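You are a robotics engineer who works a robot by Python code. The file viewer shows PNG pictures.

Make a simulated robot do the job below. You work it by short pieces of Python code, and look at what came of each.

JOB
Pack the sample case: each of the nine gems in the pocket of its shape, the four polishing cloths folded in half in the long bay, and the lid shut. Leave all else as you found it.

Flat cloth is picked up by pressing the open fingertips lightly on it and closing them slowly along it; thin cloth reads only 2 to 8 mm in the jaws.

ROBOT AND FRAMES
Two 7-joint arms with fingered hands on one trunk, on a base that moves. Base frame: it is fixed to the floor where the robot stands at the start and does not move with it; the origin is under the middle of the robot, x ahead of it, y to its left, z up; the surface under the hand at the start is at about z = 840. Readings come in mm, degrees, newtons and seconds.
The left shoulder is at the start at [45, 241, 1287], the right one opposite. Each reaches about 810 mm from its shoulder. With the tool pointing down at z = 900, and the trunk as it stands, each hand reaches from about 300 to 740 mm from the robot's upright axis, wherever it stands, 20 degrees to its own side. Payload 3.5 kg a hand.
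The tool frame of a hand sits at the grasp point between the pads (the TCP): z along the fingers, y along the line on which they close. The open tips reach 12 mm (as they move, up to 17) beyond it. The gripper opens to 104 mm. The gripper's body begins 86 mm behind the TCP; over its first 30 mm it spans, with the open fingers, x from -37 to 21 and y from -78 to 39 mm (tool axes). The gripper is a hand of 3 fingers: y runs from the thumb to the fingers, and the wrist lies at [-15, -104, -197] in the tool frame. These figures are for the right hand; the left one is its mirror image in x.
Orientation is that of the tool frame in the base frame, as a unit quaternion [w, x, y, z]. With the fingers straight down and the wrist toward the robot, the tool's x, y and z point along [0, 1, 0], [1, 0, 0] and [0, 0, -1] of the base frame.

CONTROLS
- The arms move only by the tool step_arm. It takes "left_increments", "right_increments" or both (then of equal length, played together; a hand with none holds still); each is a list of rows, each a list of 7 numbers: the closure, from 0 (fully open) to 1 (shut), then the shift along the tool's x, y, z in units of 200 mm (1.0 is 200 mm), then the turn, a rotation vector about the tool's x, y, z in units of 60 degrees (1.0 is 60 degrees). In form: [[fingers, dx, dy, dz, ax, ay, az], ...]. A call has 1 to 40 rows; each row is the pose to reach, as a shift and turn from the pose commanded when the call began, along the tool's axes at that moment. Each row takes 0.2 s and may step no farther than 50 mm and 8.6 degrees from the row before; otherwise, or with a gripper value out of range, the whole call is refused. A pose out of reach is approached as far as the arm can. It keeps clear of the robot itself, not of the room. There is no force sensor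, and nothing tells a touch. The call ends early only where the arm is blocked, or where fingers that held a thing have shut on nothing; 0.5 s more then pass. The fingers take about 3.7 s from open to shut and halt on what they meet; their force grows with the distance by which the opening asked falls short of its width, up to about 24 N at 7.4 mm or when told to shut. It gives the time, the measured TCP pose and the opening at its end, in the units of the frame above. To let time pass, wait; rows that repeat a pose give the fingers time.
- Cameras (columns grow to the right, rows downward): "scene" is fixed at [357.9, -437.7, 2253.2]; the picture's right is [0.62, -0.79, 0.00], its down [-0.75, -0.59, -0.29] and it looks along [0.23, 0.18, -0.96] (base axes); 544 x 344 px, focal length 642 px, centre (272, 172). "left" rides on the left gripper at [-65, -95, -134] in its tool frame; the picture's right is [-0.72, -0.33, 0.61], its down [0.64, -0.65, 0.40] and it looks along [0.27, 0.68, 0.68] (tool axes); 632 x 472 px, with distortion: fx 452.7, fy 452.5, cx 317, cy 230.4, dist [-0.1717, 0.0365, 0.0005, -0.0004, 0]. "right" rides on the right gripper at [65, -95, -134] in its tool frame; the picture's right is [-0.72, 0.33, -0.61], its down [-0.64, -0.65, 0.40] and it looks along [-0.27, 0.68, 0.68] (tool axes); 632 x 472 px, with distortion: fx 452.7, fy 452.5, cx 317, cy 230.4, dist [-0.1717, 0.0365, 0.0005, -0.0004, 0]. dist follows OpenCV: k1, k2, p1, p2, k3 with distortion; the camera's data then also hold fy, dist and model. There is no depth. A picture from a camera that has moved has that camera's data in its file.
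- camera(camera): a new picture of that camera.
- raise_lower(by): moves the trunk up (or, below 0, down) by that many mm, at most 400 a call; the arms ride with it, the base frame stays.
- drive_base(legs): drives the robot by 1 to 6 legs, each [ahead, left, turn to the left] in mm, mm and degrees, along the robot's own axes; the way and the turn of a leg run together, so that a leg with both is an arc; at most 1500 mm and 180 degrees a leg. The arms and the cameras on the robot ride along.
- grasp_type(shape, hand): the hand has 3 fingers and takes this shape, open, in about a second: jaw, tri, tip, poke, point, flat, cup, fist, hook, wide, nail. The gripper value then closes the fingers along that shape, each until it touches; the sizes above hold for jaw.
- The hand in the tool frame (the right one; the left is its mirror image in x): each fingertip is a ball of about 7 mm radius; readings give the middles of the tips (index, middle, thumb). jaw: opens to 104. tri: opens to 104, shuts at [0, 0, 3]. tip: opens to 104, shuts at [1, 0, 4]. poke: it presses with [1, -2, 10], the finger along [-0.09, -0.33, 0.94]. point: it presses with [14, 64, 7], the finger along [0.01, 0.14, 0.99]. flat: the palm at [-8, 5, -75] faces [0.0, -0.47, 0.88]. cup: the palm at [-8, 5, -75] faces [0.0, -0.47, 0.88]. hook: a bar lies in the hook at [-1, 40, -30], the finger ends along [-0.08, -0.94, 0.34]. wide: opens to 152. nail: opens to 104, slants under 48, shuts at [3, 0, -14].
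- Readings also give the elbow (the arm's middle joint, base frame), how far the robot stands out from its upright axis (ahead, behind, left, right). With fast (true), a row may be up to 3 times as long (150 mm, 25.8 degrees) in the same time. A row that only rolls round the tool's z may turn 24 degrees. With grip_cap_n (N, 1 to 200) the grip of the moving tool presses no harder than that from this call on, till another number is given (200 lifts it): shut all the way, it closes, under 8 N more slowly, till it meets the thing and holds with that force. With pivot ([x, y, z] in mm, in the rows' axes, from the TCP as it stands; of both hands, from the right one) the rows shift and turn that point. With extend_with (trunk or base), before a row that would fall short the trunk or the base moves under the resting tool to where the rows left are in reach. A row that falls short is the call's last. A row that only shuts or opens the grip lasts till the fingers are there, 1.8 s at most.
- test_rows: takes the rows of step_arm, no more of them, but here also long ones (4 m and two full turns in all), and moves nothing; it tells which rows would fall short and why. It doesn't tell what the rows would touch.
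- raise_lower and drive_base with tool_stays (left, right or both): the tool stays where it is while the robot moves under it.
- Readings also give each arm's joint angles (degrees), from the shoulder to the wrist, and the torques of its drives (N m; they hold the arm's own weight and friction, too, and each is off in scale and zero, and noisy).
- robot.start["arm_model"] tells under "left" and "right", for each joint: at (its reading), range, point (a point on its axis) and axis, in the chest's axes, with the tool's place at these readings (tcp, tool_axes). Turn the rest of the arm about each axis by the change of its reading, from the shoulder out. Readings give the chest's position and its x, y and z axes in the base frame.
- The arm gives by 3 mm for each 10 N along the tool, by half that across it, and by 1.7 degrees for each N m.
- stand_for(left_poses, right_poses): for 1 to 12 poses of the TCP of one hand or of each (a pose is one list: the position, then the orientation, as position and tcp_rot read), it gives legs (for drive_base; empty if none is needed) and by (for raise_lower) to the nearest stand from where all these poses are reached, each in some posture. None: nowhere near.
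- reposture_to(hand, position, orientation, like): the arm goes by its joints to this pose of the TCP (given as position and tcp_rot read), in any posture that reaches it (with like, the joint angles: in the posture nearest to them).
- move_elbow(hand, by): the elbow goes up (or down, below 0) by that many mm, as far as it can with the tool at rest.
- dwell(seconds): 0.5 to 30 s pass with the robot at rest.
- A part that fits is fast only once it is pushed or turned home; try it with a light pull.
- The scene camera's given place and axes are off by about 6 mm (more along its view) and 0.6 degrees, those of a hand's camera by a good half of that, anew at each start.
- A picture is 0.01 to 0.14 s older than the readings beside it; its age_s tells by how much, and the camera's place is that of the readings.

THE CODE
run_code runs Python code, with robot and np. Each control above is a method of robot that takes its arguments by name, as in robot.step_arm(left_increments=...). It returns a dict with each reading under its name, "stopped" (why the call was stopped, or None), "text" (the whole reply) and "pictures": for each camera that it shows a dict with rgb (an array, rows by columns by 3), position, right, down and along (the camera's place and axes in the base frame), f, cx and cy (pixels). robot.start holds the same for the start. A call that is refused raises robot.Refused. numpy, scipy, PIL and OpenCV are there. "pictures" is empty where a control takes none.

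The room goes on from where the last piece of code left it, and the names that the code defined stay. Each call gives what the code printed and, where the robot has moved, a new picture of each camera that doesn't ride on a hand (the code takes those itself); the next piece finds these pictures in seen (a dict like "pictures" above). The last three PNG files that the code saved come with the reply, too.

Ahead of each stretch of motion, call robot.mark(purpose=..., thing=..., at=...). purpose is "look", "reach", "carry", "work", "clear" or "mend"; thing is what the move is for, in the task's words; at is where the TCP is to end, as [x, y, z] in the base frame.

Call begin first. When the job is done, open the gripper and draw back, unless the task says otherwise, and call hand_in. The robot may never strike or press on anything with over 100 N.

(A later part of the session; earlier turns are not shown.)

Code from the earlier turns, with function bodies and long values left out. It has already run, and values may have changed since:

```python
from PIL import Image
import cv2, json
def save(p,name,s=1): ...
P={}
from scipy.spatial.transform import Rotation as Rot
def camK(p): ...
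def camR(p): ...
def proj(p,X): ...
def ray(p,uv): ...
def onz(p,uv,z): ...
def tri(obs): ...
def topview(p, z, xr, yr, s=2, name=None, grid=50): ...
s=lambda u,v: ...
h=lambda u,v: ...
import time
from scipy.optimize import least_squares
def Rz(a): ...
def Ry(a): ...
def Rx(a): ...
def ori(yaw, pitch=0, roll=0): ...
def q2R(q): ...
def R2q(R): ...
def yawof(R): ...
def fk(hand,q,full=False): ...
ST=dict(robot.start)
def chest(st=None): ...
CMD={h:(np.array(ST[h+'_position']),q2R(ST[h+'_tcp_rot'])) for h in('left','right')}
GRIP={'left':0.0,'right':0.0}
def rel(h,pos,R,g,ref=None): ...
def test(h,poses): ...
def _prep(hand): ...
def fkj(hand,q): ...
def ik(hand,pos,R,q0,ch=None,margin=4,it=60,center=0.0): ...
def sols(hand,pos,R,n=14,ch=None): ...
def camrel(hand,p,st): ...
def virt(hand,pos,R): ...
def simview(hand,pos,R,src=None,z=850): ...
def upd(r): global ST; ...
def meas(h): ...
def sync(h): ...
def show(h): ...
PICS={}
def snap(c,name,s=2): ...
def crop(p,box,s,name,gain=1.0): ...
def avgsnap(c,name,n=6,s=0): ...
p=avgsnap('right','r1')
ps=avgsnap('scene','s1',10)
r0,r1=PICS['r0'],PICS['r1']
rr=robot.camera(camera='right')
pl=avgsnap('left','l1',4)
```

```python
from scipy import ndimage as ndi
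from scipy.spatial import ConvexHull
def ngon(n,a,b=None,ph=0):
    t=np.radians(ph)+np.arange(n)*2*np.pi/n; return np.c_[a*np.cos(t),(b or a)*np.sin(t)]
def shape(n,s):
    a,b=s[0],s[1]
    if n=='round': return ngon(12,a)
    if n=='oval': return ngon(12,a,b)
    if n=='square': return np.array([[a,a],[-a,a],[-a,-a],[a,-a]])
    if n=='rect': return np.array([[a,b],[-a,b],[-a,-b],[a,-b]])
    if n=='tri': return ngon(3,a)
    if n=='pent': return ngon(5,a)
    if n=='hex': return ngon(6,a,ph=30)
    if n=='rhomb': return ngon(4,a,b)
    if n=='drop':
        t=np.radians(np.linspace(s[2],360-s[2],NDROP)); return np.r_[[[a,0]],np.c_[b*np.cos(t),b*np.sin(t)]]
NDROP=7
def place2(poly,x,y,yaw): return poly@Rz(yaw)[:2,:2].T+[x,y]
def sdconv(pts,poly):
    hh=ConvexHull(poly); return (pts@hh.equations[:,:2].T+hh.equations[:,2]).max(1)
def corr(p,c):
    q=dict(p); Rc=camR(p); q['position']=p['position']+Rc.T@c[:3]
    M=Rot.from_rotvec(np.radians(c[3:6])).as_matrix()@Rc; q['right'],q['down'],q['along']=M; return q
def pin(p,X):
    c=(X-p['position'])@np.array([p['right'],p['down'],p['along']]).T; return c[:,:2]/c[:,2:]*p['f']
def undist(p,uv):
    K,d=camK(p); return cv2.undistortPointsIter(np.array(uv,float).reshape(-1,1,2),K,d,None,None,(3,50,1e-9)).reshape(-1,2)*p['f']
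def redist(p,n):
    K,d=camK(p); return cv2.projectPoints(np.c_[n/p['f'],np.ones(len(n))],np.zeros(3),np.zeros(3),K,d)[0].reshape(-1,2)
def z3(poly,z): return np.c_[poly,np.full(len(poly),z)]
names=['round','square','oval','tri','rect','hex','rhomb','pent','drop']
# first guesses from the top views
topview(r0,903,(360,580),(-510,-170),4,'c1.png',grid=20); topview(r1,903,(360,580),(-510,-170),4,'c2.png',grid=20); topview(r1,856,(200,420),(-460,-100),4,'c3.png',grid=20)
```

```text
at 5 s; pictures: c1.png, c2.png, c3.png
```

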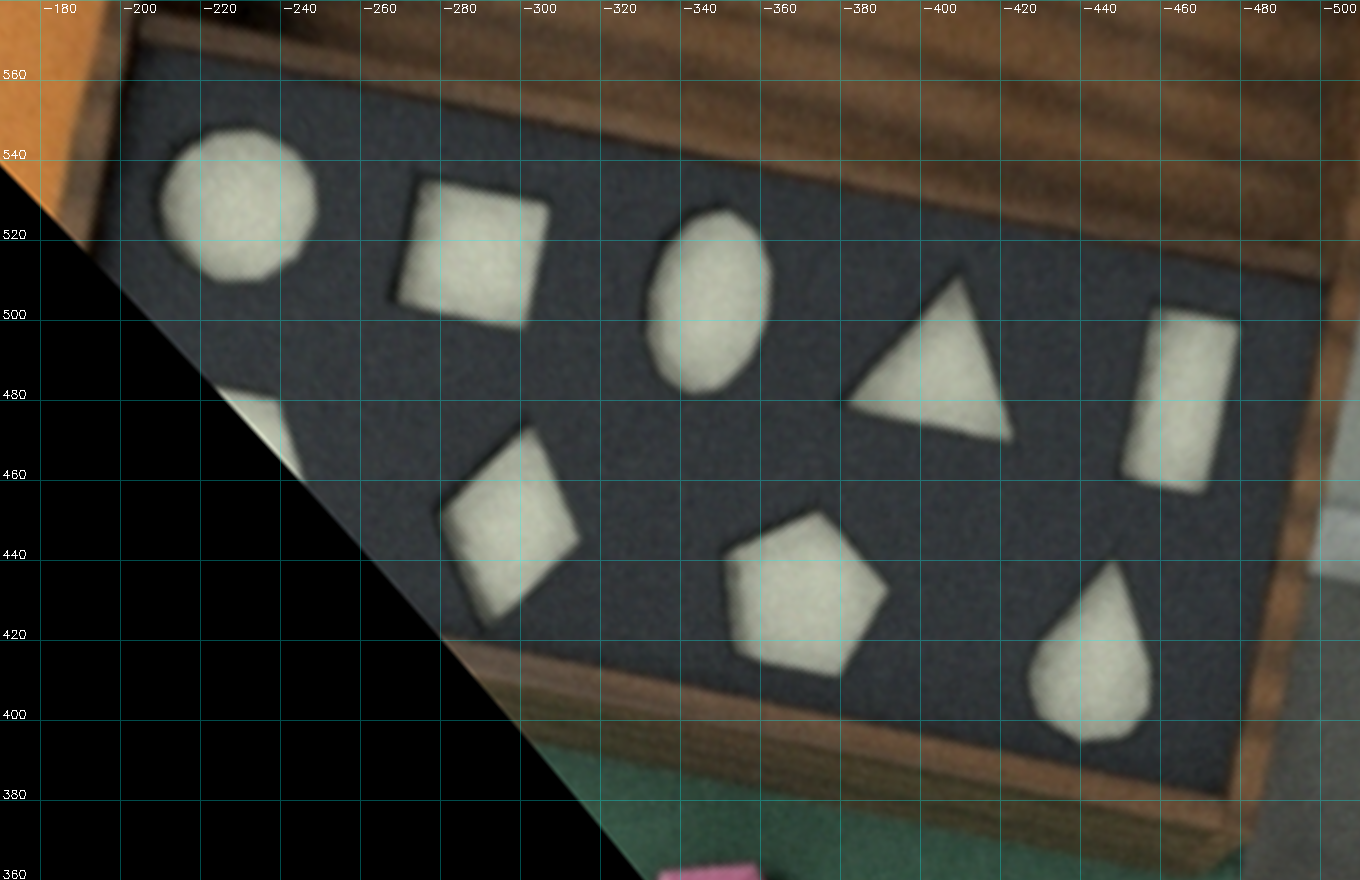

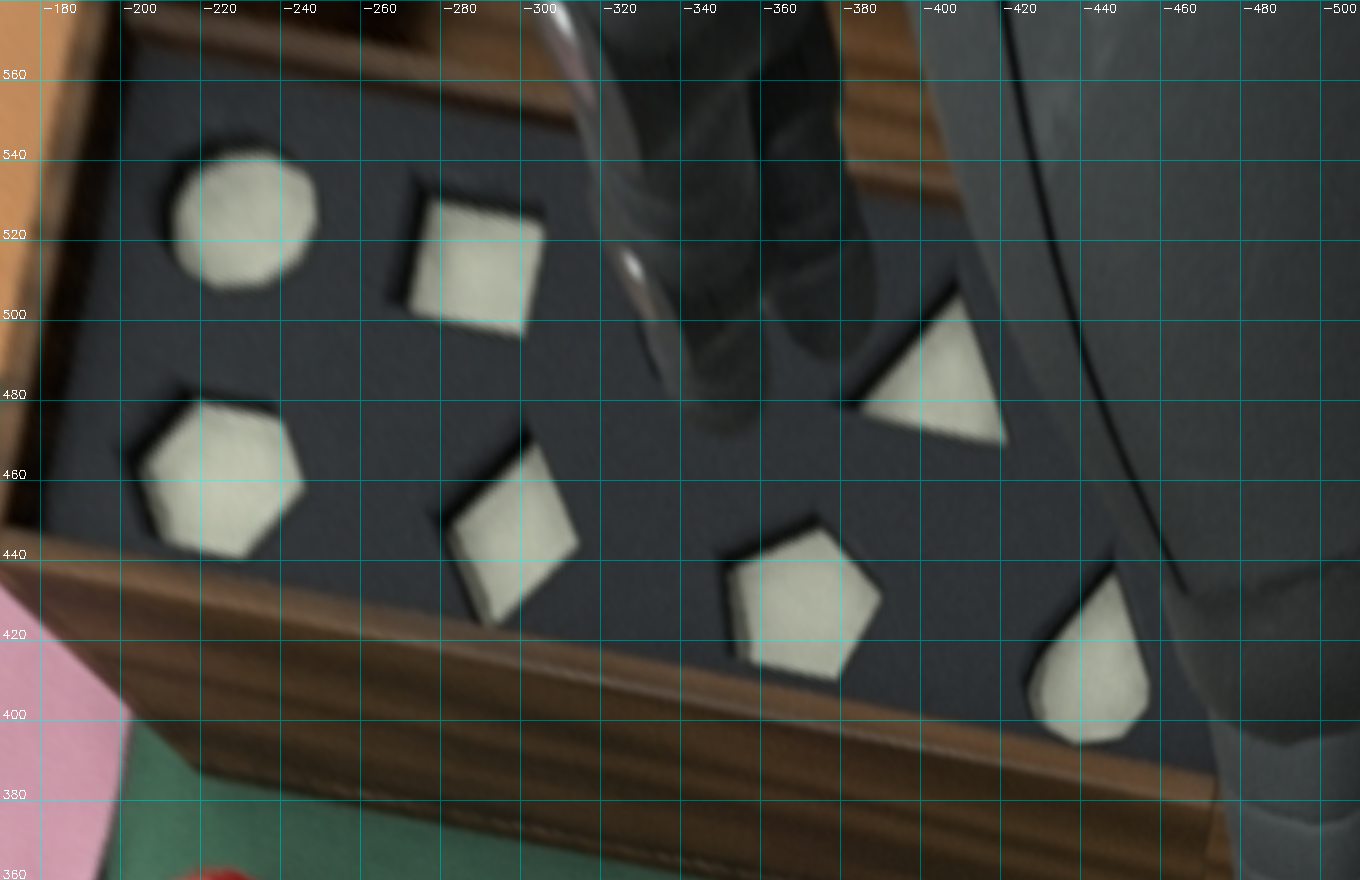

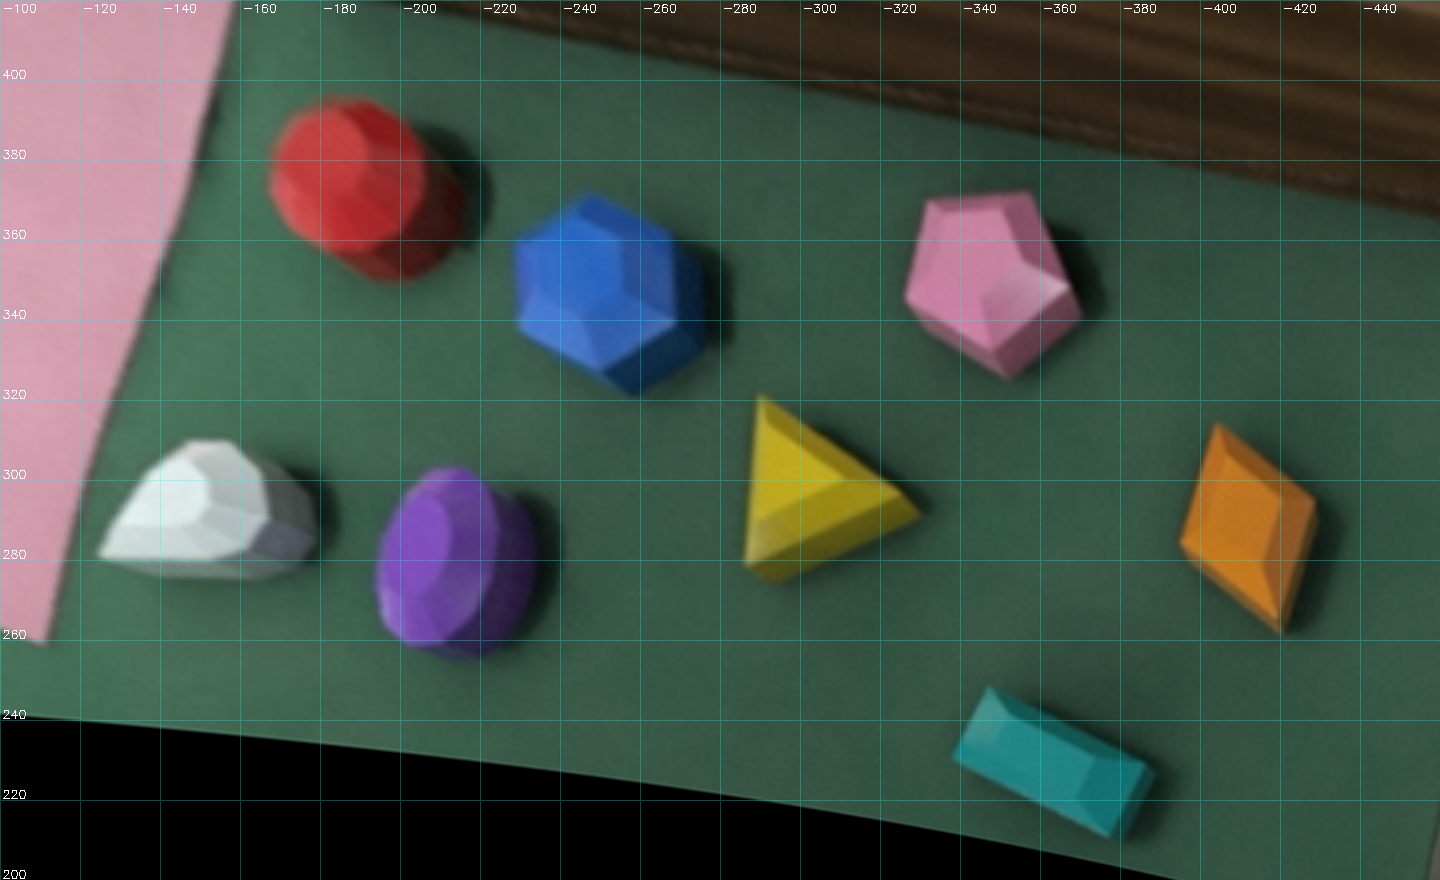

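```python
# model parameters as a dict of arrays
M={'cr':np.zeros(6),'cs':np.zeros(6),'cl':np.zeros(6),
 'zt':np.array([840.]),'gh':np.array([16.,6.,0.55]),'pz':np.array([902.,5.]),'pyaw':np.array([-11.2]),'clr':np.array([1.2]),'bias':np.zeros(2),
 'p_round':np.array([529,-229.]),'p_square':np.array([517,-287.]),'p_oval':np.array([505,-346.]),'p_tri':np.array([487,-404.]),'p_rect':np.array([480,-464.]),
 'p_hex':np.array([461,-222.]),'p_rhomb':np.array([448,-296.]),'p_pent':np.array([430,-369.]),'p_drop':np.array([411,-442.]),
 's_round':np.array([19.,0]),'s_square':np.array([15.5,0]),'s_oval':np.array([23.,15]),'s_tri':np.array([24.,0]),'s_rect':np.array([20.5,10]),
 's_hex':np.array([22.,0]),'s_rhomb':np.array([25.,17]),'s_pent':np.array([21.,0]),'s_drop':np.array([30.,15,65]),
 'g_round':np.array([376.5,-187,0.]),'g_oval':np.array([281,-209,-12.]),'g_tri':np.array([299,-300,-95.]),'g_rect':np.array([229,-362,65.]),
 'g_hex':np.array([349,-249,33.]),'g_rhomb':np.array([289,-412,18.]),'g_pent':np.array([352,-346,40.]),'g_drop':np.array([294,-151,116.])}
def offset(poly,d):
    n=len(poly); e=np.roll(poly,-1,0)-poly; nr=np.c_[e[:,1],-e[:,0]]; nr/=np.linalg.norm(nr,axis=1)[:,None]
    n0=np.roll(nr,1,0); return poly+d*(nr+n0)/(1+(nr*n0).sum(1))[:,None]
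def pocketpoly(M,n): return place2(offset(shape(n,M['s_'+n]),M['clr'][0]),*M['p_'+n],M['pyaw'][0])
def gemlocal(M,n):
    b=shape(n,M['s_'+n]); h1,h2,k=M['gh']; c=b.mean(0)
    return np.r_[z3(b,0),z3(b,h1),z3(c+(b-c)*k,h1+h2)]
def gemverts(M,n,key=None):
    g=M[key or 'g_'+n]; return gemlocal(M,n)@Rz(g[2]).T+[g[0],g[1],M['zt'][0]]
def vcam(M,v):
    p=PICS[v]; c=M[{'r':'cr','s':'cs','l':'cl'}[v[0]]]
    if 'v_'+v in M: c=c+M['v_'+v]
    return corr(p,c)
def objsd(M,p,obj,pts):
    kind,n=obj[:2]
    if kind=='p':
        poly=pocketpoly(M,n); zt,d=M['pz']
        return np.maximum(sdconv(pts,pin(p,z3(poly,zt))),sdconv(pts,pin(p,z3(poly,zt-d))))-M['bias'][0]
    if kind=='g': return sdconv(pts,pin(p,gemverts(M,n)))-M['bias'][1]
    if kind=='q': # gem seated in its pocket
        g=M['q_'+n]; return sdconv(pts,pin(p,gemlocal(M,n)@Rz(g[2]).T+[g[0],g[1],M['pz'][0]-M['pz'][1]]))-M['bias'][1]
def outline(M,p,obj):
    kind,n=obj[:2]
    if kind=='p':
        poly=pocketpoly(M,n); zt,d=M['pz']
        a=pin(p,z3(poly,zt)).astype(np.float32); b=pin(p,z3(poly,zt-d)).astype(np.float32)
        o=cv2.intersectConvexConvex(a,b)[1].reshape(-1,2).astype(float)
    elif kind=='g': o=pin(p,gemverts(M,n))
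    else: o=pin(p,obj[2])
    return o[ConvexHull(o).vertices]
def samples(o,step=1.5,endgap=1.5):
    P_,N_=[],[]
    for a,b in zip(o,np.roll(o,-1,0)):
        L=np.linalg.norm(b-a)
        if L<2*endgap+.2: continue
        t=(b-a)/L; k=max(1,int((L-2*endgap)/step)+1)
        for s_ in (np.linspace(endgap,L-endgap,k) if k>1 else [L/2]): P_.append(a+t*s_);N_.append([t[1],-t[0]])
    return np.array(P_),np.array(N_)
def lin(im): return (np.array(im,float)/255)**1.0
def chan(p,obj,M=None):
    im=lin(p['rgb'])
    if obj[0]=='p': return im.mean(2)
    mat=p.get('mat',np.array([58,88,72.])); mat=mat/np.linalg.norm(mat)
    o=im-(im@mat)[...,None]*mat
    o=np.stack([ndi.gaussian_filter(o[...,i],0.6) for i in range(3)],-1)
    return np.linalg.norm(o,axis=2)
def edges(M,v,obj,rng_=4,mask=None,thr=None,ch=None):
    p=vcam(M,v); o=outline(M,p,obj); pts,nr=samples(o); ch=chan(PICS[v],obj) if ch is None else ch
    ts=np.arange(-rng_,rng_+.01,0.25); out=[]
    allp=(pts[:,None]+nr[:,None]*ts[None,:,None]); uv=redist(p,allp.reshape(-1,2)).reshape(len(pts),len(ts),2)
    val=ndi.map_coordinates(ch,[uv[...,1],uv[...,0]],order=3,mode='nearest')
    g=-ndi.gaussian_filter1d(val,2.5,axis=1,order=1)*4
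    H,W=ch.shape
    thr=thr or (0.04 if obj[0]=='p' else 0.012)
    for i in range(len(pts)):
        if uv[i,:,0].min()<1 or uv[i,:,0].max()>W-2 or uv[i,:,1].min()<1 or uv[i,:,1].max()>H-2: continue
        if mask is not None and mask[uv[i,:,1].round().astype(int),uv[i,:,0].round().astype(int)].any(): continue
        gi=g[i]; pk=[k for k in range(2,len(ts)-2) if gi[k]>=gi[k-1] and gi[k]>gi[k+1] and gi[k]>max(thr,0.35*gi.max())]
        if not pk: continue
        k=pk[-1] if obj[0]!='p' else max(pk,key=lambda k:gi[k])
        d=0.5*(gi[k-1]-gi[k+1])/(gi[k-1]-2*gi[k]+gi[k+1])
        out.append(pts[i]+nr[i]*(ts[k]+0.25*d))
    return np.array(out).reshape(-1,2)
OBS={}
def polymask(polys,shape_=(472,632)):
    m=np.zeros(shape_,np.uint8)
    for q in polys: cv2.fillPoly(m,[np.array(q,np.int32)],1)
    return m>0
hm=polymask([np.array([(640,425),(700,375),(880,275),(920,248),(1000,250),(1263,340),(1263,943),(430,943),(440,900),(520,805),(560,800),(680,690),(750,570),(690,500)])//2])
VIEWS={'r0':([('p',n) for n in names]+[('g','pent')],hm),
       'r1':([('p',n) for n in names if n not in('oval','rect')]+[('g',n) for n in names if n!='square'],hm),
       's1':([('p',n) for n in names]+[('g',n) for n in ('round','hex','drop','oval','pent')],None)}
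PICS['s1']['mat']=np.array([58,84,56.])
def draw(M,v,objs,box,s,name,gain=1.3,extra=None):
    p=vcam(M,v); im=np.clip(np.array(PICS[v]['rgb'])*float(gain),0,255).astype(np.uint8)
    im=np.array(Image.fromarray(im).crop(box).resize(((box[2]-box[0])*s,(box[3]-box[1])*s),Image.BICUBIC))
    T=lambda uv:(((uv+.5-box[:2])*s-.5)*8).round().astype(np.int32)
    for obj in objs:
        o=outline(M,p,obj); o=np.concatenate([np.linspace(a,b,5) for a,b in zip(o,np.roll(o,-1,0))])
        cv2.polylines(im,[T(redist(p,o))],True,(255,0,0) if obj[0]=='p' else (255,255,255),1,cv2.LINE_AA,3)
        if len(obj)==2 and (v,obj) in OBS and len(OBS[v,obj]):
            for q in T(redist(p,OBS[v,obj])): cv2.circle(im,tuple(int(x) for x in q),8,(0,255,255),-1,cv2.LINE_AA,3)
    for X,col in (extra or []):
        cv2.polylines(im,[T(proj(p,X))],True,col,1,cv2.LINE_AA,3)
    if name: Image.fromarray(im).save(name)
    return im
PRI={'cr':(np.zeros(6),np.array([2,2,2,.25,.25,.25])),'cl':(np.zeros(6),np.array([2,2,2,.25,.25,.25])),'cs':(np.zeros(6),np.array([6,6,10,.6,.6,.6])),'bias':(np.zeros(2),np.array([.3,.3])),'zt':(np.array([840.]),np.array([5.])),'gh':(np.array([16.,6.,0.55]),np.array([4,2,.03]))}
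EXTRA=[]
def fit(M,keys,views=None,sig=0.8,nfev=15):
    keys=[k for k in keys if k in M]; sizes=[len(M[k]) for k in keys]; x0=np.concatenate([M[k] for k in keys])
    obs=[(v,o,pts) for (v,o),pts in OBS.items() if len(pts) and (views is None or v in views)]
    vs=sorted({v for v,_,_ in obs})
    def unp(x):
        N=dict(M);i=0
        for k,n in zip(keys,sizes): N[k]=x[i:i+n];i+=n
        return N
    def rob(r): return np.sign(r)*np.sqrt(np.log1p((r/0.6)**2))*0.6
    def f(x):
        N=unp(x); cams={v:vcam(N,v) for v in vs}
        r=[rob(objsd(N,cams[v],o,pts))/sig for v,o,pts in obs]
        for k in keys:
            if k in PRI: r.append((N[k]-PRI[k][0])/PRI[k][1])
            elif k.startswith('v_'): r.append(N[k]/np.array([.5,.5,.5,.08,.08,.08]))
        for e in EXTRA: r.append(e(N))
        r.append((x-x0)*0.01)
        return np.concatenate(r)
    res=least_squares(f,x0,max_nfev=nfev,x_scale='jac'); N=unp(res.x)
    for k in keys: M[k]=N[k].copy()
    cov=np.linalg.pinv(res.jac.T@res.jac); sd=np.sqrt(np.diag(cov)); i=0; SD={}
    for k,n in zip(keys,sizes): SD[k]=sd[i:i+n]; i+=n
    return SD
def collect(v,rng_=4):
    objs,mask=VIEWS[v]
    for o in objs: OBS[v,o]=edges(M,v,o,rng_,mask)
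def rms(v):
    p=vcam(M,v); return {o[0]+o[1]:(len(pts),round(float(np.sqrt(np.mean(objsd(M,p,o,pts)**2))),2)) for (vv,o),pts in OBS.items() if vv==v and len(pts)}
# coarse scene camera offset first
M['cs']=np.zeros(6)
sc=[(M['p_round'],s(743,712)),(M['p_rect'],s(973,977)),(M['p_hex'],s(679,780)),(M['p_pent'],s(816,949))]
X=[np.r_[a,900] for a,b in sc]+[np.array([376.5,-187,858]),np.array([281,-209,858])]; U=[b for a,b in sc]+[s(568,856),s(506,986)]
M['cs']=least_squares(lambda c:np.r_[(proj(corr(PICS['s1'],c),X)-U).ravel()*2,c/PRI['cs'][1]],np.zeros(6)).x; print(M['cs'])
M['v_r0']=np.zeros(6);M['v_r1']=np.zeros(6)
t0=time.time()
for it,rg in enumerate((4,3,2.5)):
    for v in VIEWS: collect(v,rg)
    SD=fit(M,list(M.keys()),nfev=6)
print(time.time()-t0)
np.set_printoptions(precision=2)
for k in M: print(k,M[k],SD[k])
for v in VIEWS: print(v,rms(v))
draw(M,'r1',VIEWS['r1'][0],(0,25,390,390),4,'c1.png'); draw(M,'r0',VIEWS['r0'][0],(0,160,220,460),4,'c2.png'); draw(M,'s1',VIEWS['s1'][0],(130,215,345,344),6,'c3.png')
```

```text
[-2.   2.9 12.3  0.3  0.1 -0.7]
14.56700873374939
cr [-0.79  0.13 -1.06 -0.09  0.02 -0.06] [1.6  1.59 1.65 0.15 0.15 0.17]
cs [-7.11  0.73  2.08  0.2  -0.07 -0.48] [4.79 5.08 4.19 0.22 0.22 0.23]
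cl [ 0.  0.  0.  0. -0. -0.] [2.   2.   2.   0.25 0.25 0.25]
zt [839.59] [2.46]
gh [15.87  6.    0.55] [0.26 2.   0.03]
pz [900.81   4.8 ] [2.3 0.2]
pyaw [-11.59] [0.3]
clr [0.74] [0.14]
bias [ 0.13 -0.08] [0.09 0.11]
p_round [ 530.7  -226.35] [2.07 2.05]
p_square [ 518.35 -285.69] [1.92 1.93]
p_oval [ 506.17 -345.09] [1.8  1.85]
p_tri [ 487.79 -403.15] [1.68 1.76]
p_rect [ 481.57 -463.99] [1.63 1.74]
p_hex [ 464.63 -220.55] [1.99 1.97]
p_rhomb [ 449.39 -294.65] [1.79 1.81]
p_pent [ 431.91 -368.46] [1.64 1.69]
p_drop [ 410.46 -441.49] [1.54 1.6 ]
s_round [19.35 -0.  ] [  0.16 100.  ]
s_square [15.97 -0.  ] [  0.15 100.  ]
s_oval [23.31 14.38] [0.18 0.17]
s_tri [25.16  0.  ] [  0.22 100.  ]
s_rect [21.96 10.18] [0.15 0.1 ]
s_hex [22.4 -0. ] [  0.18 100.  ]
s_rhomb [26.18 17.45] [0.25 0.16]
s_pent [21.65 -0.  ] [  0.16 100.  ]
s_drop [31.22 15.24 59.95] [0.39 0.16 3.05]
g_round [ 376.31 -184.78    7.6 ] [2.04 2.04 2.35]
g_oval [ 280.13 -207.52  -16.79] [1.92 1.98 0.72]
g_tri [ 298.4  -299.33  -95.04] [1.71 1.72 0.36]
g_rect [ 228.96 -361.34   63.54] [1.62 1.61 0.31]
g_hex [ 349.35 -247.31   32.36] [1.86 1.86 0.83]
g_rhomb [ 289.28 -411.1    17.26] [1.54 1.53 0.38]
g_pent [ 353.13 -345.31   40.77] [1.66 1.65 0.55]
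g_drop [ 294.55 -149.5   116.51] [2.08 2.17 0.63]
v_r0 [-0.11 -0.14  0.07 -0.01  0.02  0.01] [0.48 0.49 0.48 0.07 0.07 0.07]
v_r1 [ 0.06  0.15 -0.14 -0.   -0.02 -0.02] [0.48 0.49 0.47 0.07 0.07 0.07]
r0 {'pround': (59, 0.4), 'psquare': (73, 0.13), 'poval': (53, 0.21), 'ptri': (74, 0.14), 'prect': (69, 0.26), 'phex': (15, 0.13), 'prhomb': (85, 0.2), 'ppent': (82, 0.22), 'pdrop': (70, 0.3), 'gpent': (51, 0.32)}
r1 {'pround': (38, 0.11), 'psquare': (55, 0.07), 'ptri': (48, 0.11), 'phex': (63, 0.16), 'prhomb': (64, 0.11), 'ppent': (72, 0.14), 'pdrop': (68, 0.22), 'ground': (72, 0.43), 'goval': (105, 0.35), 'gtri': (119, 0.12), 'grect': (144, 0.26), 'ghex': (99, 0.38), 'grhomb': (124, 0.28), 'gpent': (99, 0.16), 'gdrop': (97, 0.45)}
s1 {'pround': (24, 0.11), 'psquare': (36, 0.1), 'poval': (20, 0.1), 'ptri': (39, 0.11), 'prect': (38, 0.14), 'phex': (36, 0.11), 'prhomb': (36, 0.13), 'ppent': (35, 0.13), 'pdrop': (12, 0.08), 'ground': (24, 0.24), 'ghex': (33, 0.15), 'gdrop': (26, 0.33), 'goval': (20, 0.23), 'gpent': (18, 0.15)}
at 5 s; pictures: c1.png, c2.png, c3.png
```

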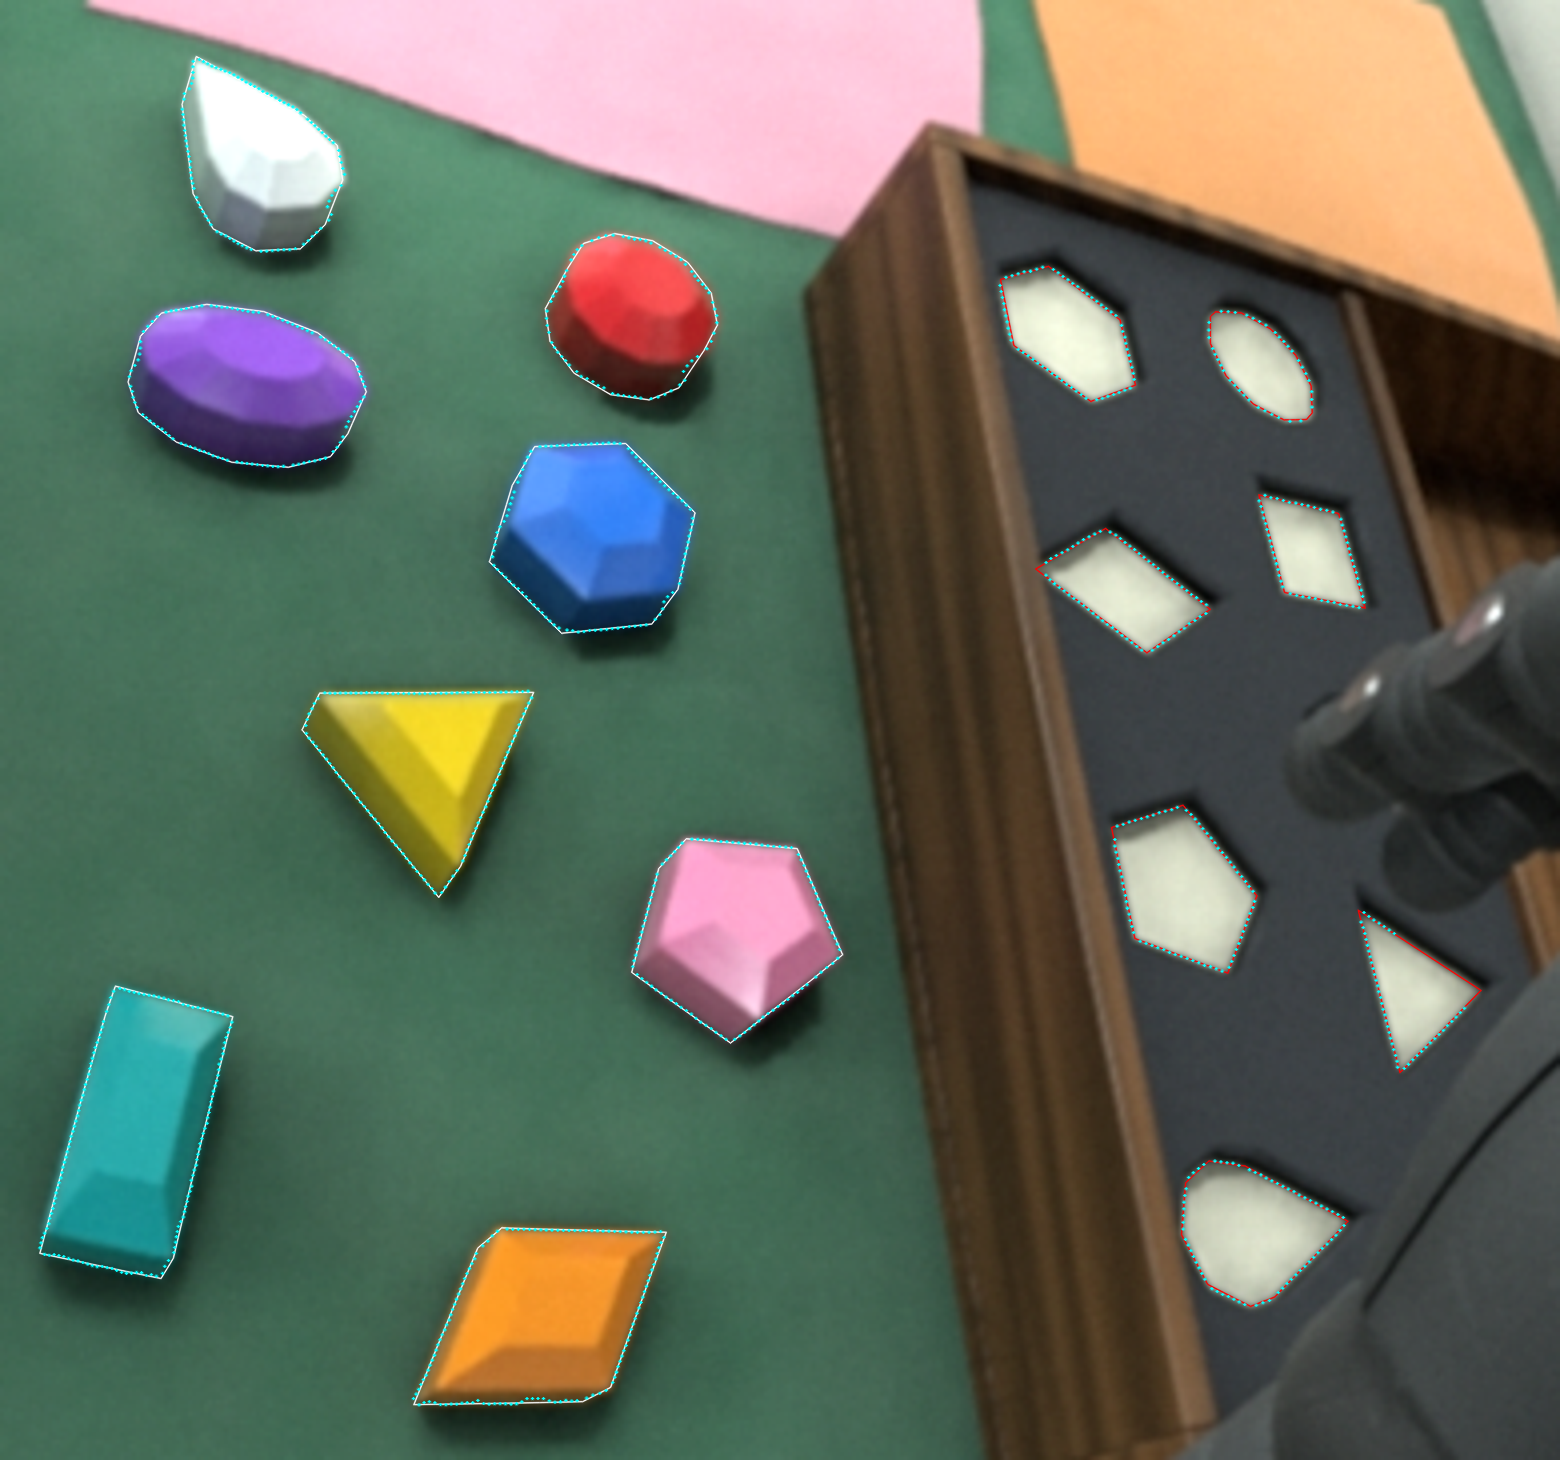

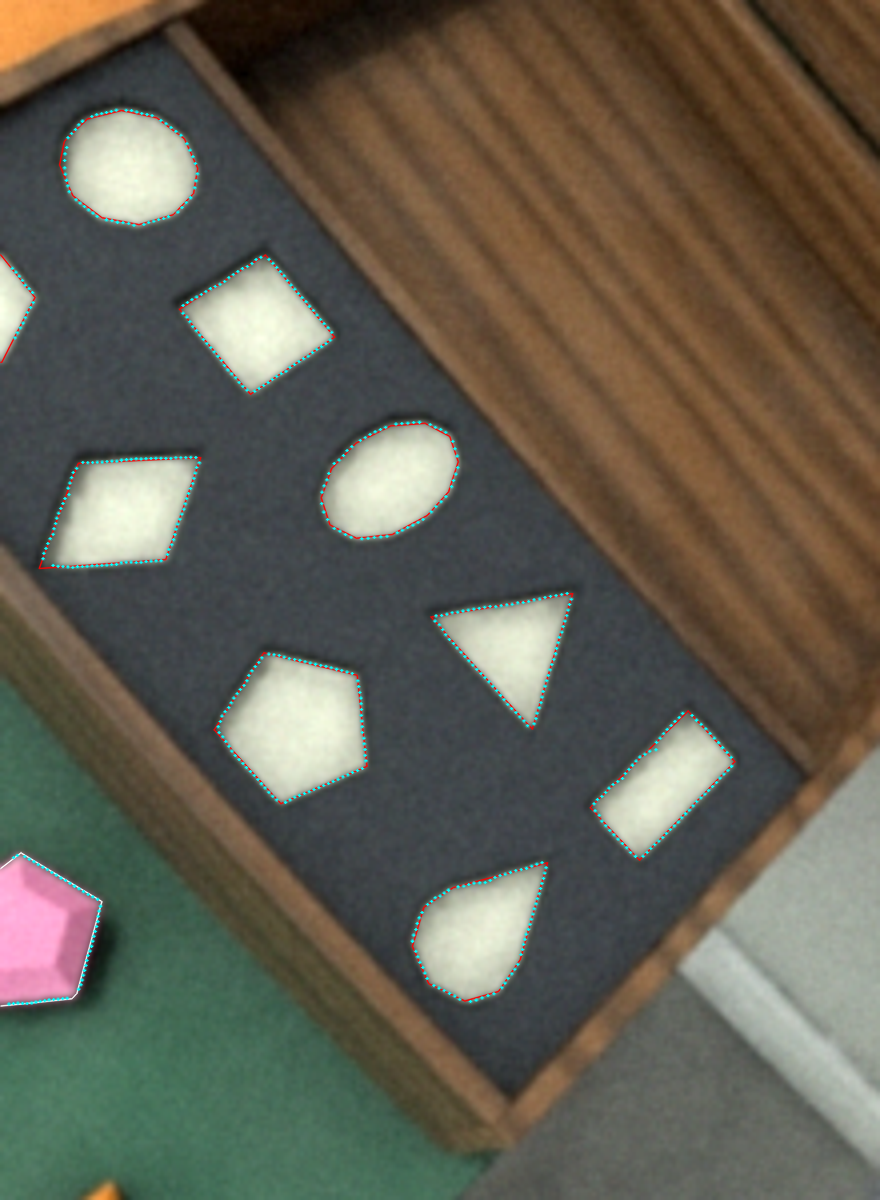

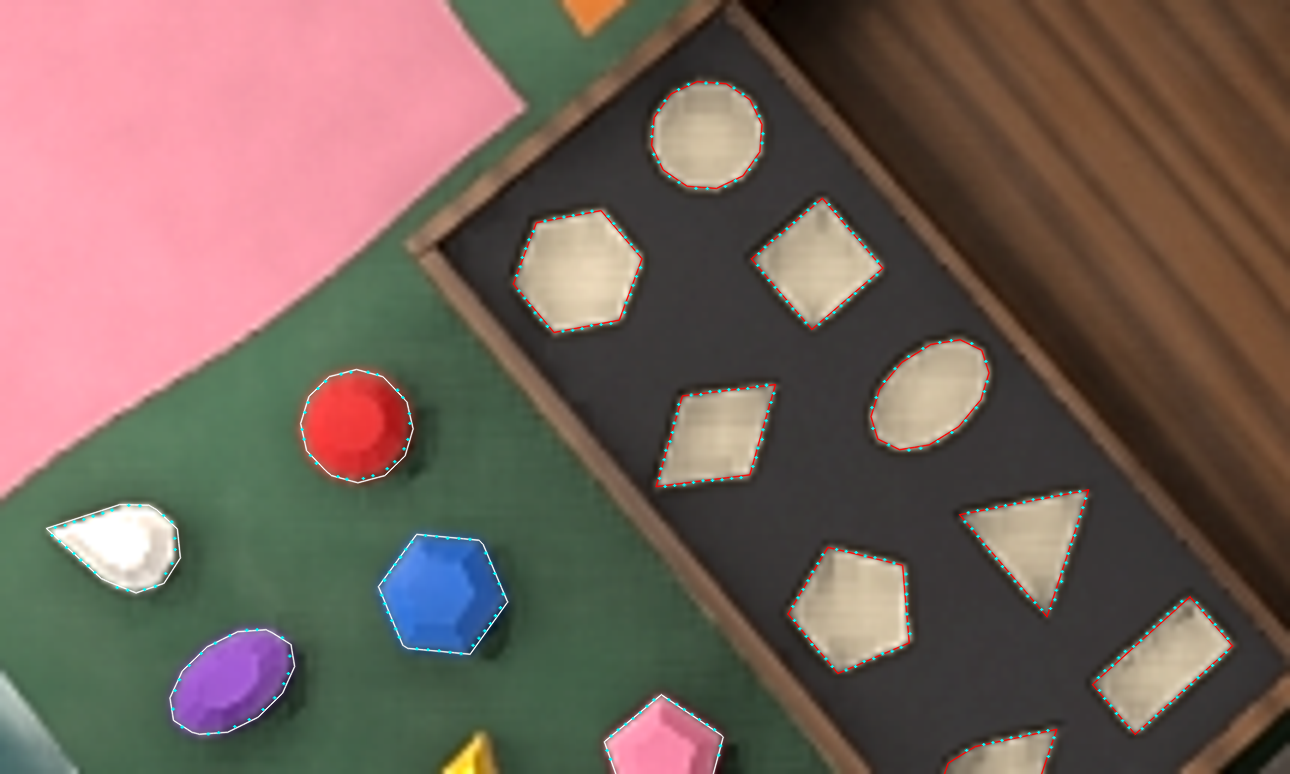

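```python
from scipy.spatial.transform import Slerp
def ang(Ra,Rb): return np.degrees(np.linalg.norm(Rot.from_matrix(Ra.T@Rb).as_rotvec()))
def dense(wps,blend=25,n=24):
    # wps: list of (pos,R); gives a dense path with rounded corners
    Ps=np.array([w[0] for w in wps],float); Rs=Rot.from_matrix(np.array([w[1] for w in wps])); sl=Slerp(np.arange(len(wps)),Rs)
    L=np.maximum(np.linalg.norm(np.diff(Ps,axis=0),axis=1),1e-6)
    at=lambda t:np.array([np.interp(t,np.arange(len(Ps)),Ps[:,k]) for k in range(3)]).T
    out=[];ts=[];t0=0
    for i in range(1,len(wps)):
        if i<len(wps)-1:
            b=blend[i-1] if hasattr(blend,'__len__') else blend
            fa=min(b/L[i-1],0.48);fb=min(b/L[i],0.48)
        else: fa=fb=0
        tt=np.linspace(t0,i-fa,n); out.append(at(tt));ts.append(tt)
        if fa>0:
            u=np.linspace(0,1,n)[1:-1,None]; out.append((1-u)**2*at(i-fa)+2*u*(1-u)*Ps[i]+u**2*at(i+fb)); ts.append(((1-u)**2*(i-fa)+2*u*(1-u)*i+u**2*(i+fb)).ravel())
        t0=i+fb
    ts=np.concatenate(ts); return np.concatenate(out),ts,sl
def plan(paths,v=38,w=7.5,v0=12,v1=8,acc=12,blend=25,nmin=1):
    # paths: {hand: [(pos,R),...]} of equal length; v in mm a row
    D={h:dense([CMD[h]]+list(w_),blend) for h,w_ in paths.items()}
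    cost=0
    for h,(pp,ts,sl) in D.items():
        Rr=sl(np.clip(ts,0,sl.times[-1])); da=np.degrees((Rr[:-1].inv()*Rr[1:]).magnitude())
        cost=np.maximum(cost,np.maximum(np.linalg.norm(np.diff(pp,axis=0),axis=1),da*v/w))
    S_=np.r_[0,np.cumsum(cost+1e-9)]; tot=S_[-1]
    n=nmin
    while True:
        k=np.arange(n); st=np.minimum(v,np.minimum(v0+acc*k,v1+acc*(n-1-k)))
        if st.sum()>=tot: break
        n+=1
    ss=np.cumsum(st)*tot/st.sum(); out={}
    for h,(pp,ts,sl) in D.items():
        out[h]=[(np.array([np.interp(s_,S_,pp[:,k]) for k in range(3)]),sl(np.clip(np.interp(s_,S_,ts),0,sl.times[-1])).as_matrix()) for s_ in ss]
    return out
def play(pl,grips=None,quiet=False,**kw):
    n=len(next(iter(pl.values()))); grips=grips or {}
    G={h:(np.full(n,grips.get(h,GRIP[h])) if np.isscalar(grips.get(h,GRIP[h])) else np.array(grips[h])) for h in pl}
    for a in range(0,n,40):
        args={h+'_increments':[rel(h,p_,R,g) for (p_,R),g in zip(pl[h][a:a+40],G[h][a:a+40])] for h in pl}
        r=upd(robot.step_arm(**args,**kw))
        for h in pl:
            CMD[h]=pl[h][min(a+40,n)-1]; GRIP[h]=float(G[h][min(a+40,n)-1])
        if r['stopped']:
            print('STOPPED',r['stopped']); print(r['text'])
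            for h in pl: sync(h)
            break
    for h in pl:
        p_,R=meas(h)
        if not quiet: show(h); print('   err',(p_-CMD[h][0]).round(1),'%.1f deg'%ang(R,CMD[h][1]),'tips',ST[h+'_fingertips'])
    return r
def trows(pl):
    n=len(next(iter(pl.values()))); idx=np.unique(np.linspace(0,n-1,min(n,40)).round().astype(int))
    return robot.test_rows(**{h+'_increments':[rel(h,*pl[h][i],0) for i in idx] for h in pl})['text']
def move(h,wps,g=None,play_kw={},**kw):
    pl=plan({h:wps},**kw); t=trows(pl)
    if 'short' in t: print('NOT MOVED:',t); return None
    return play(pl,None if g is None else {h:g},**play_kw)
def gw(w): return 1-w/104.
def grasp_pose(n,th,dx=0,dy=0,z=857,key=None):
    g=M[key or 'g_'+n]; R=ori(g[2]+th); return np.array([g[0],g[1],z])+R[:,0]*dx+R[:,1]*dy,R
gp,gR=grasp_pose('rhomb',56.3,-1.5)
print(gp,yawof(gR))
pl=plan({'right':[(gp+[0,0,55],gR)]},nmin=10); print(len(pl['right']),trows(pl))
pp=np.array([*M['p_rhomb'],913]); print(test('right',[(gp+[0,0,55],gR),(gp,gR),(gp+[0,0,100],gR),(pp+[0,0,40],ori(44.7)),(pp,ori(44.7))]))
```

```text
[ 290.72 -411.53  857.  ] 73.55579090366584
10 every row is in reach
right fingertips at the last pose, as now bent (base frame): [[301.0, -354.0, 909.0], [318.0, -358.0, 908.0], [274.0, -468.0, 910.0]]
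every row is in reach
right fingertips at the last pose, as now bent (base frame): [[486.0, -250.0, 910.0], [499.0, -261.0, 909.0], [407.0, -336.0, 911.0]]
at 5 s; pictures: scene
```

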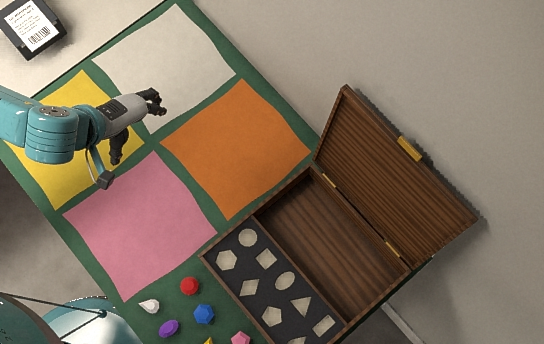

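```python
robot.mark(purpose='reach',thing='rhombus gem',at=gp.round().tolist())
play(pl,{'right':gw(44)})
p=avgsnap('right','r2',4,2)
```

```text
right t=7.2 pos [ 290.2 -411.4  911.6] yaw 73.6 z-axis [   0.     0.2 -100. ] w 44.5 q [ 47.  93. -81. 105. 131. -43. -94.] stopped: None
   err [-0.5  0.1 -0.4] 0.1 deg tips [[5.6, 29.9, 4.4], [-10.5, 29.0, 4.9], [-0.3, -29.5, 3.0]]
at 7 s; pictures: scene, r2.png
```

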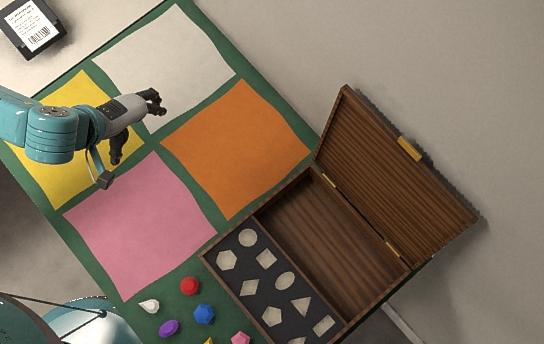

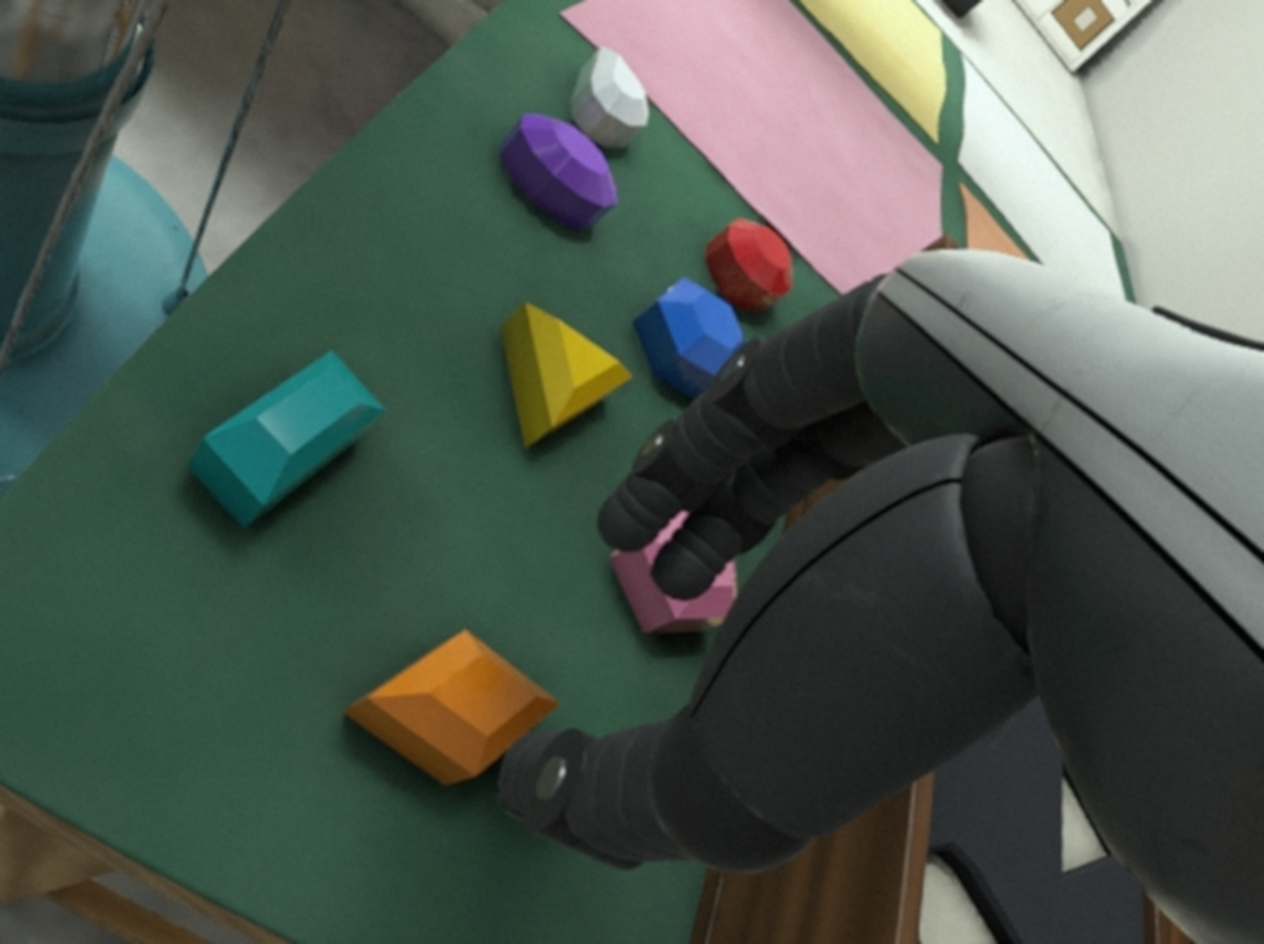

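```python
def toolpose(v,hand='right'):
    st=PICS[v]['st']; return np.array(st[hand+'_position']),q2R(st[hand+'_tcp_rot'])
def ballring(p,c,r=7):
    d=c-p['position']; d/=np.linalg.norm(d); a=np.cross(d,[0.3,0.2,1]);a/=np.linalg.norm(a);b=np.cross(d,a)
    t=np.linspace(0,2*np.pi,40)[:,None]; return c+r*(a*np.cos(t)+b*np.sin(t))
def tiprings(v,hand='right'):
    tp,tR=toolpose(v,hand); p=vcam(M,v)
    return [(ballring(p,tp+tR@np.array(t)),(255,255,0)) for t in PICS[v]['st'][hand+'_fingertips']]
hm2=polymask([np.array([(592,520),(650,420),(740,330),(880,270),(920,245),(1263,330),(1263,943),(700,943),(700,875),(620,875),(490,800),(500,750),(560,720),(680,700),(725,620),(660,605),(610,560)])//2])
VIEWS['r2']=([('g',n) for n in names if n not in('square','pent')],hm2); PICS['r2']['mat']=np.array([48,82,64.]); M['v_r2']=np.zeros(6)
t0=time.time()
for rg in (5,3):
    collect('r2',rg); SD=fit(M,list(M.keys()),nfev=6)
print(time.time()-t0)
for k in M:
    if k[:2]!='s_': print(k,M[k],SD[k])
print(rms('r2'))
draw(M,'r2',VIEWS['r2'][0],(80,10,420,450),3,'c1.png',1.6,tiprings('r2'))
draw(M,'r1',[],(200,170,400,472),4,'c2.png',1.8,tiprings('r1'))
crop(PICS['r2'],(370,0,580,160),6,'c3.png',1.0)
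```

```text
9.883373498916626
cr [-0.5   1.09 -1.05 -0.12 -0.09 -0.03] [1.33 1.17 1.41 0.15 0.13 0.16]
cs [-7.57  1.43  3.83  0.23 -0.13 -0.45] [4.77 5.07 3.47 0.22 0.21 0.23]
cl [-0. -0.  0.  0. -0. -0.] [2.   2.   2.   0.25 0.25 0.25]
zt [841.5] [2.07]
gh [15.31  6.6   0.57] [0.17 0.31 0.02]
pz [902.22   4.72] [2.01 0.19]
pyaw [-11.61] [0.29]
clr [0.87] [0.13]
bias [0.15 0.12] [0.09 0.1 ]
p_round [ 530.42 -228.3 ] [1.43 1.46]
p_square [ 518.08 -287.47] [1.26 1.38]
p_oval [ 505.9  -346.72] [1.14 1.32]
p_tri [ 487.56 -404.62] [1.01 1.24]
p_rect [ 481.38 -465.34] [0.98 1.24]
p_hex [ 464.44 -222.56] [1.39 1.33]
p_rhomb [ 449.24 -296.41] [1.16 1.21]
p_pent [ 431.79 -370.  ] [0.99 1.12]
p_drop [ 410.35 -442.79] [0.9  1.05]
g_round [ 376.44 -187.11   10.31] [1.45 1.3  1.58]
g_oval [ 280.58 -209.91  -16.66] [1.34 1.25 0.61]
g_tri [ 298.61 -301.15  -94.9 ] [1.1  1.07 0.3 ]
g_rect [ 229.47 -362.88   63.66] [0.99 1.01 0.26]
g_hex [ 349.56 -249.32   33.01] [1.25 1.17 0.64]
g_rhomb [ 289.73 -412.5    17.4 ] [0.9  0.93 0.27]
g_pent [ 353.28 -346.95   40.79] [1.02 1.03 0.55]
g_drop [ 295.01 -152.23  116.75] [1.52 1.39 0.53]
v_r0 [-0.08 -0.13  0.09 -0.    0.02 -0.01] [0.47 0.48 0.47 0.07 0.07 0.06]
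v_r1 [-0.01  0.13 -0.27  0.02 -0.07 -0.02] [0.4  0.4  0.37 0.06 0.06 0.05]
v_r2 [ 0.06  0.07  0.11 -0.03  0.04  0.03] [0.45 0.46 0.45 0.06 0.06 0.06]
{'ground': (68, 0.33), 'goval': (96, 0.48), 'gtri': (131, 0.31), 'grect': (179, 0.76), 'ghex': (70, 0.29), 'grhomb': (161, 0.27), 'gdrop': (52, 0.49)}
at 7 s; pictures: c1.png, c2.png, c3.png
```

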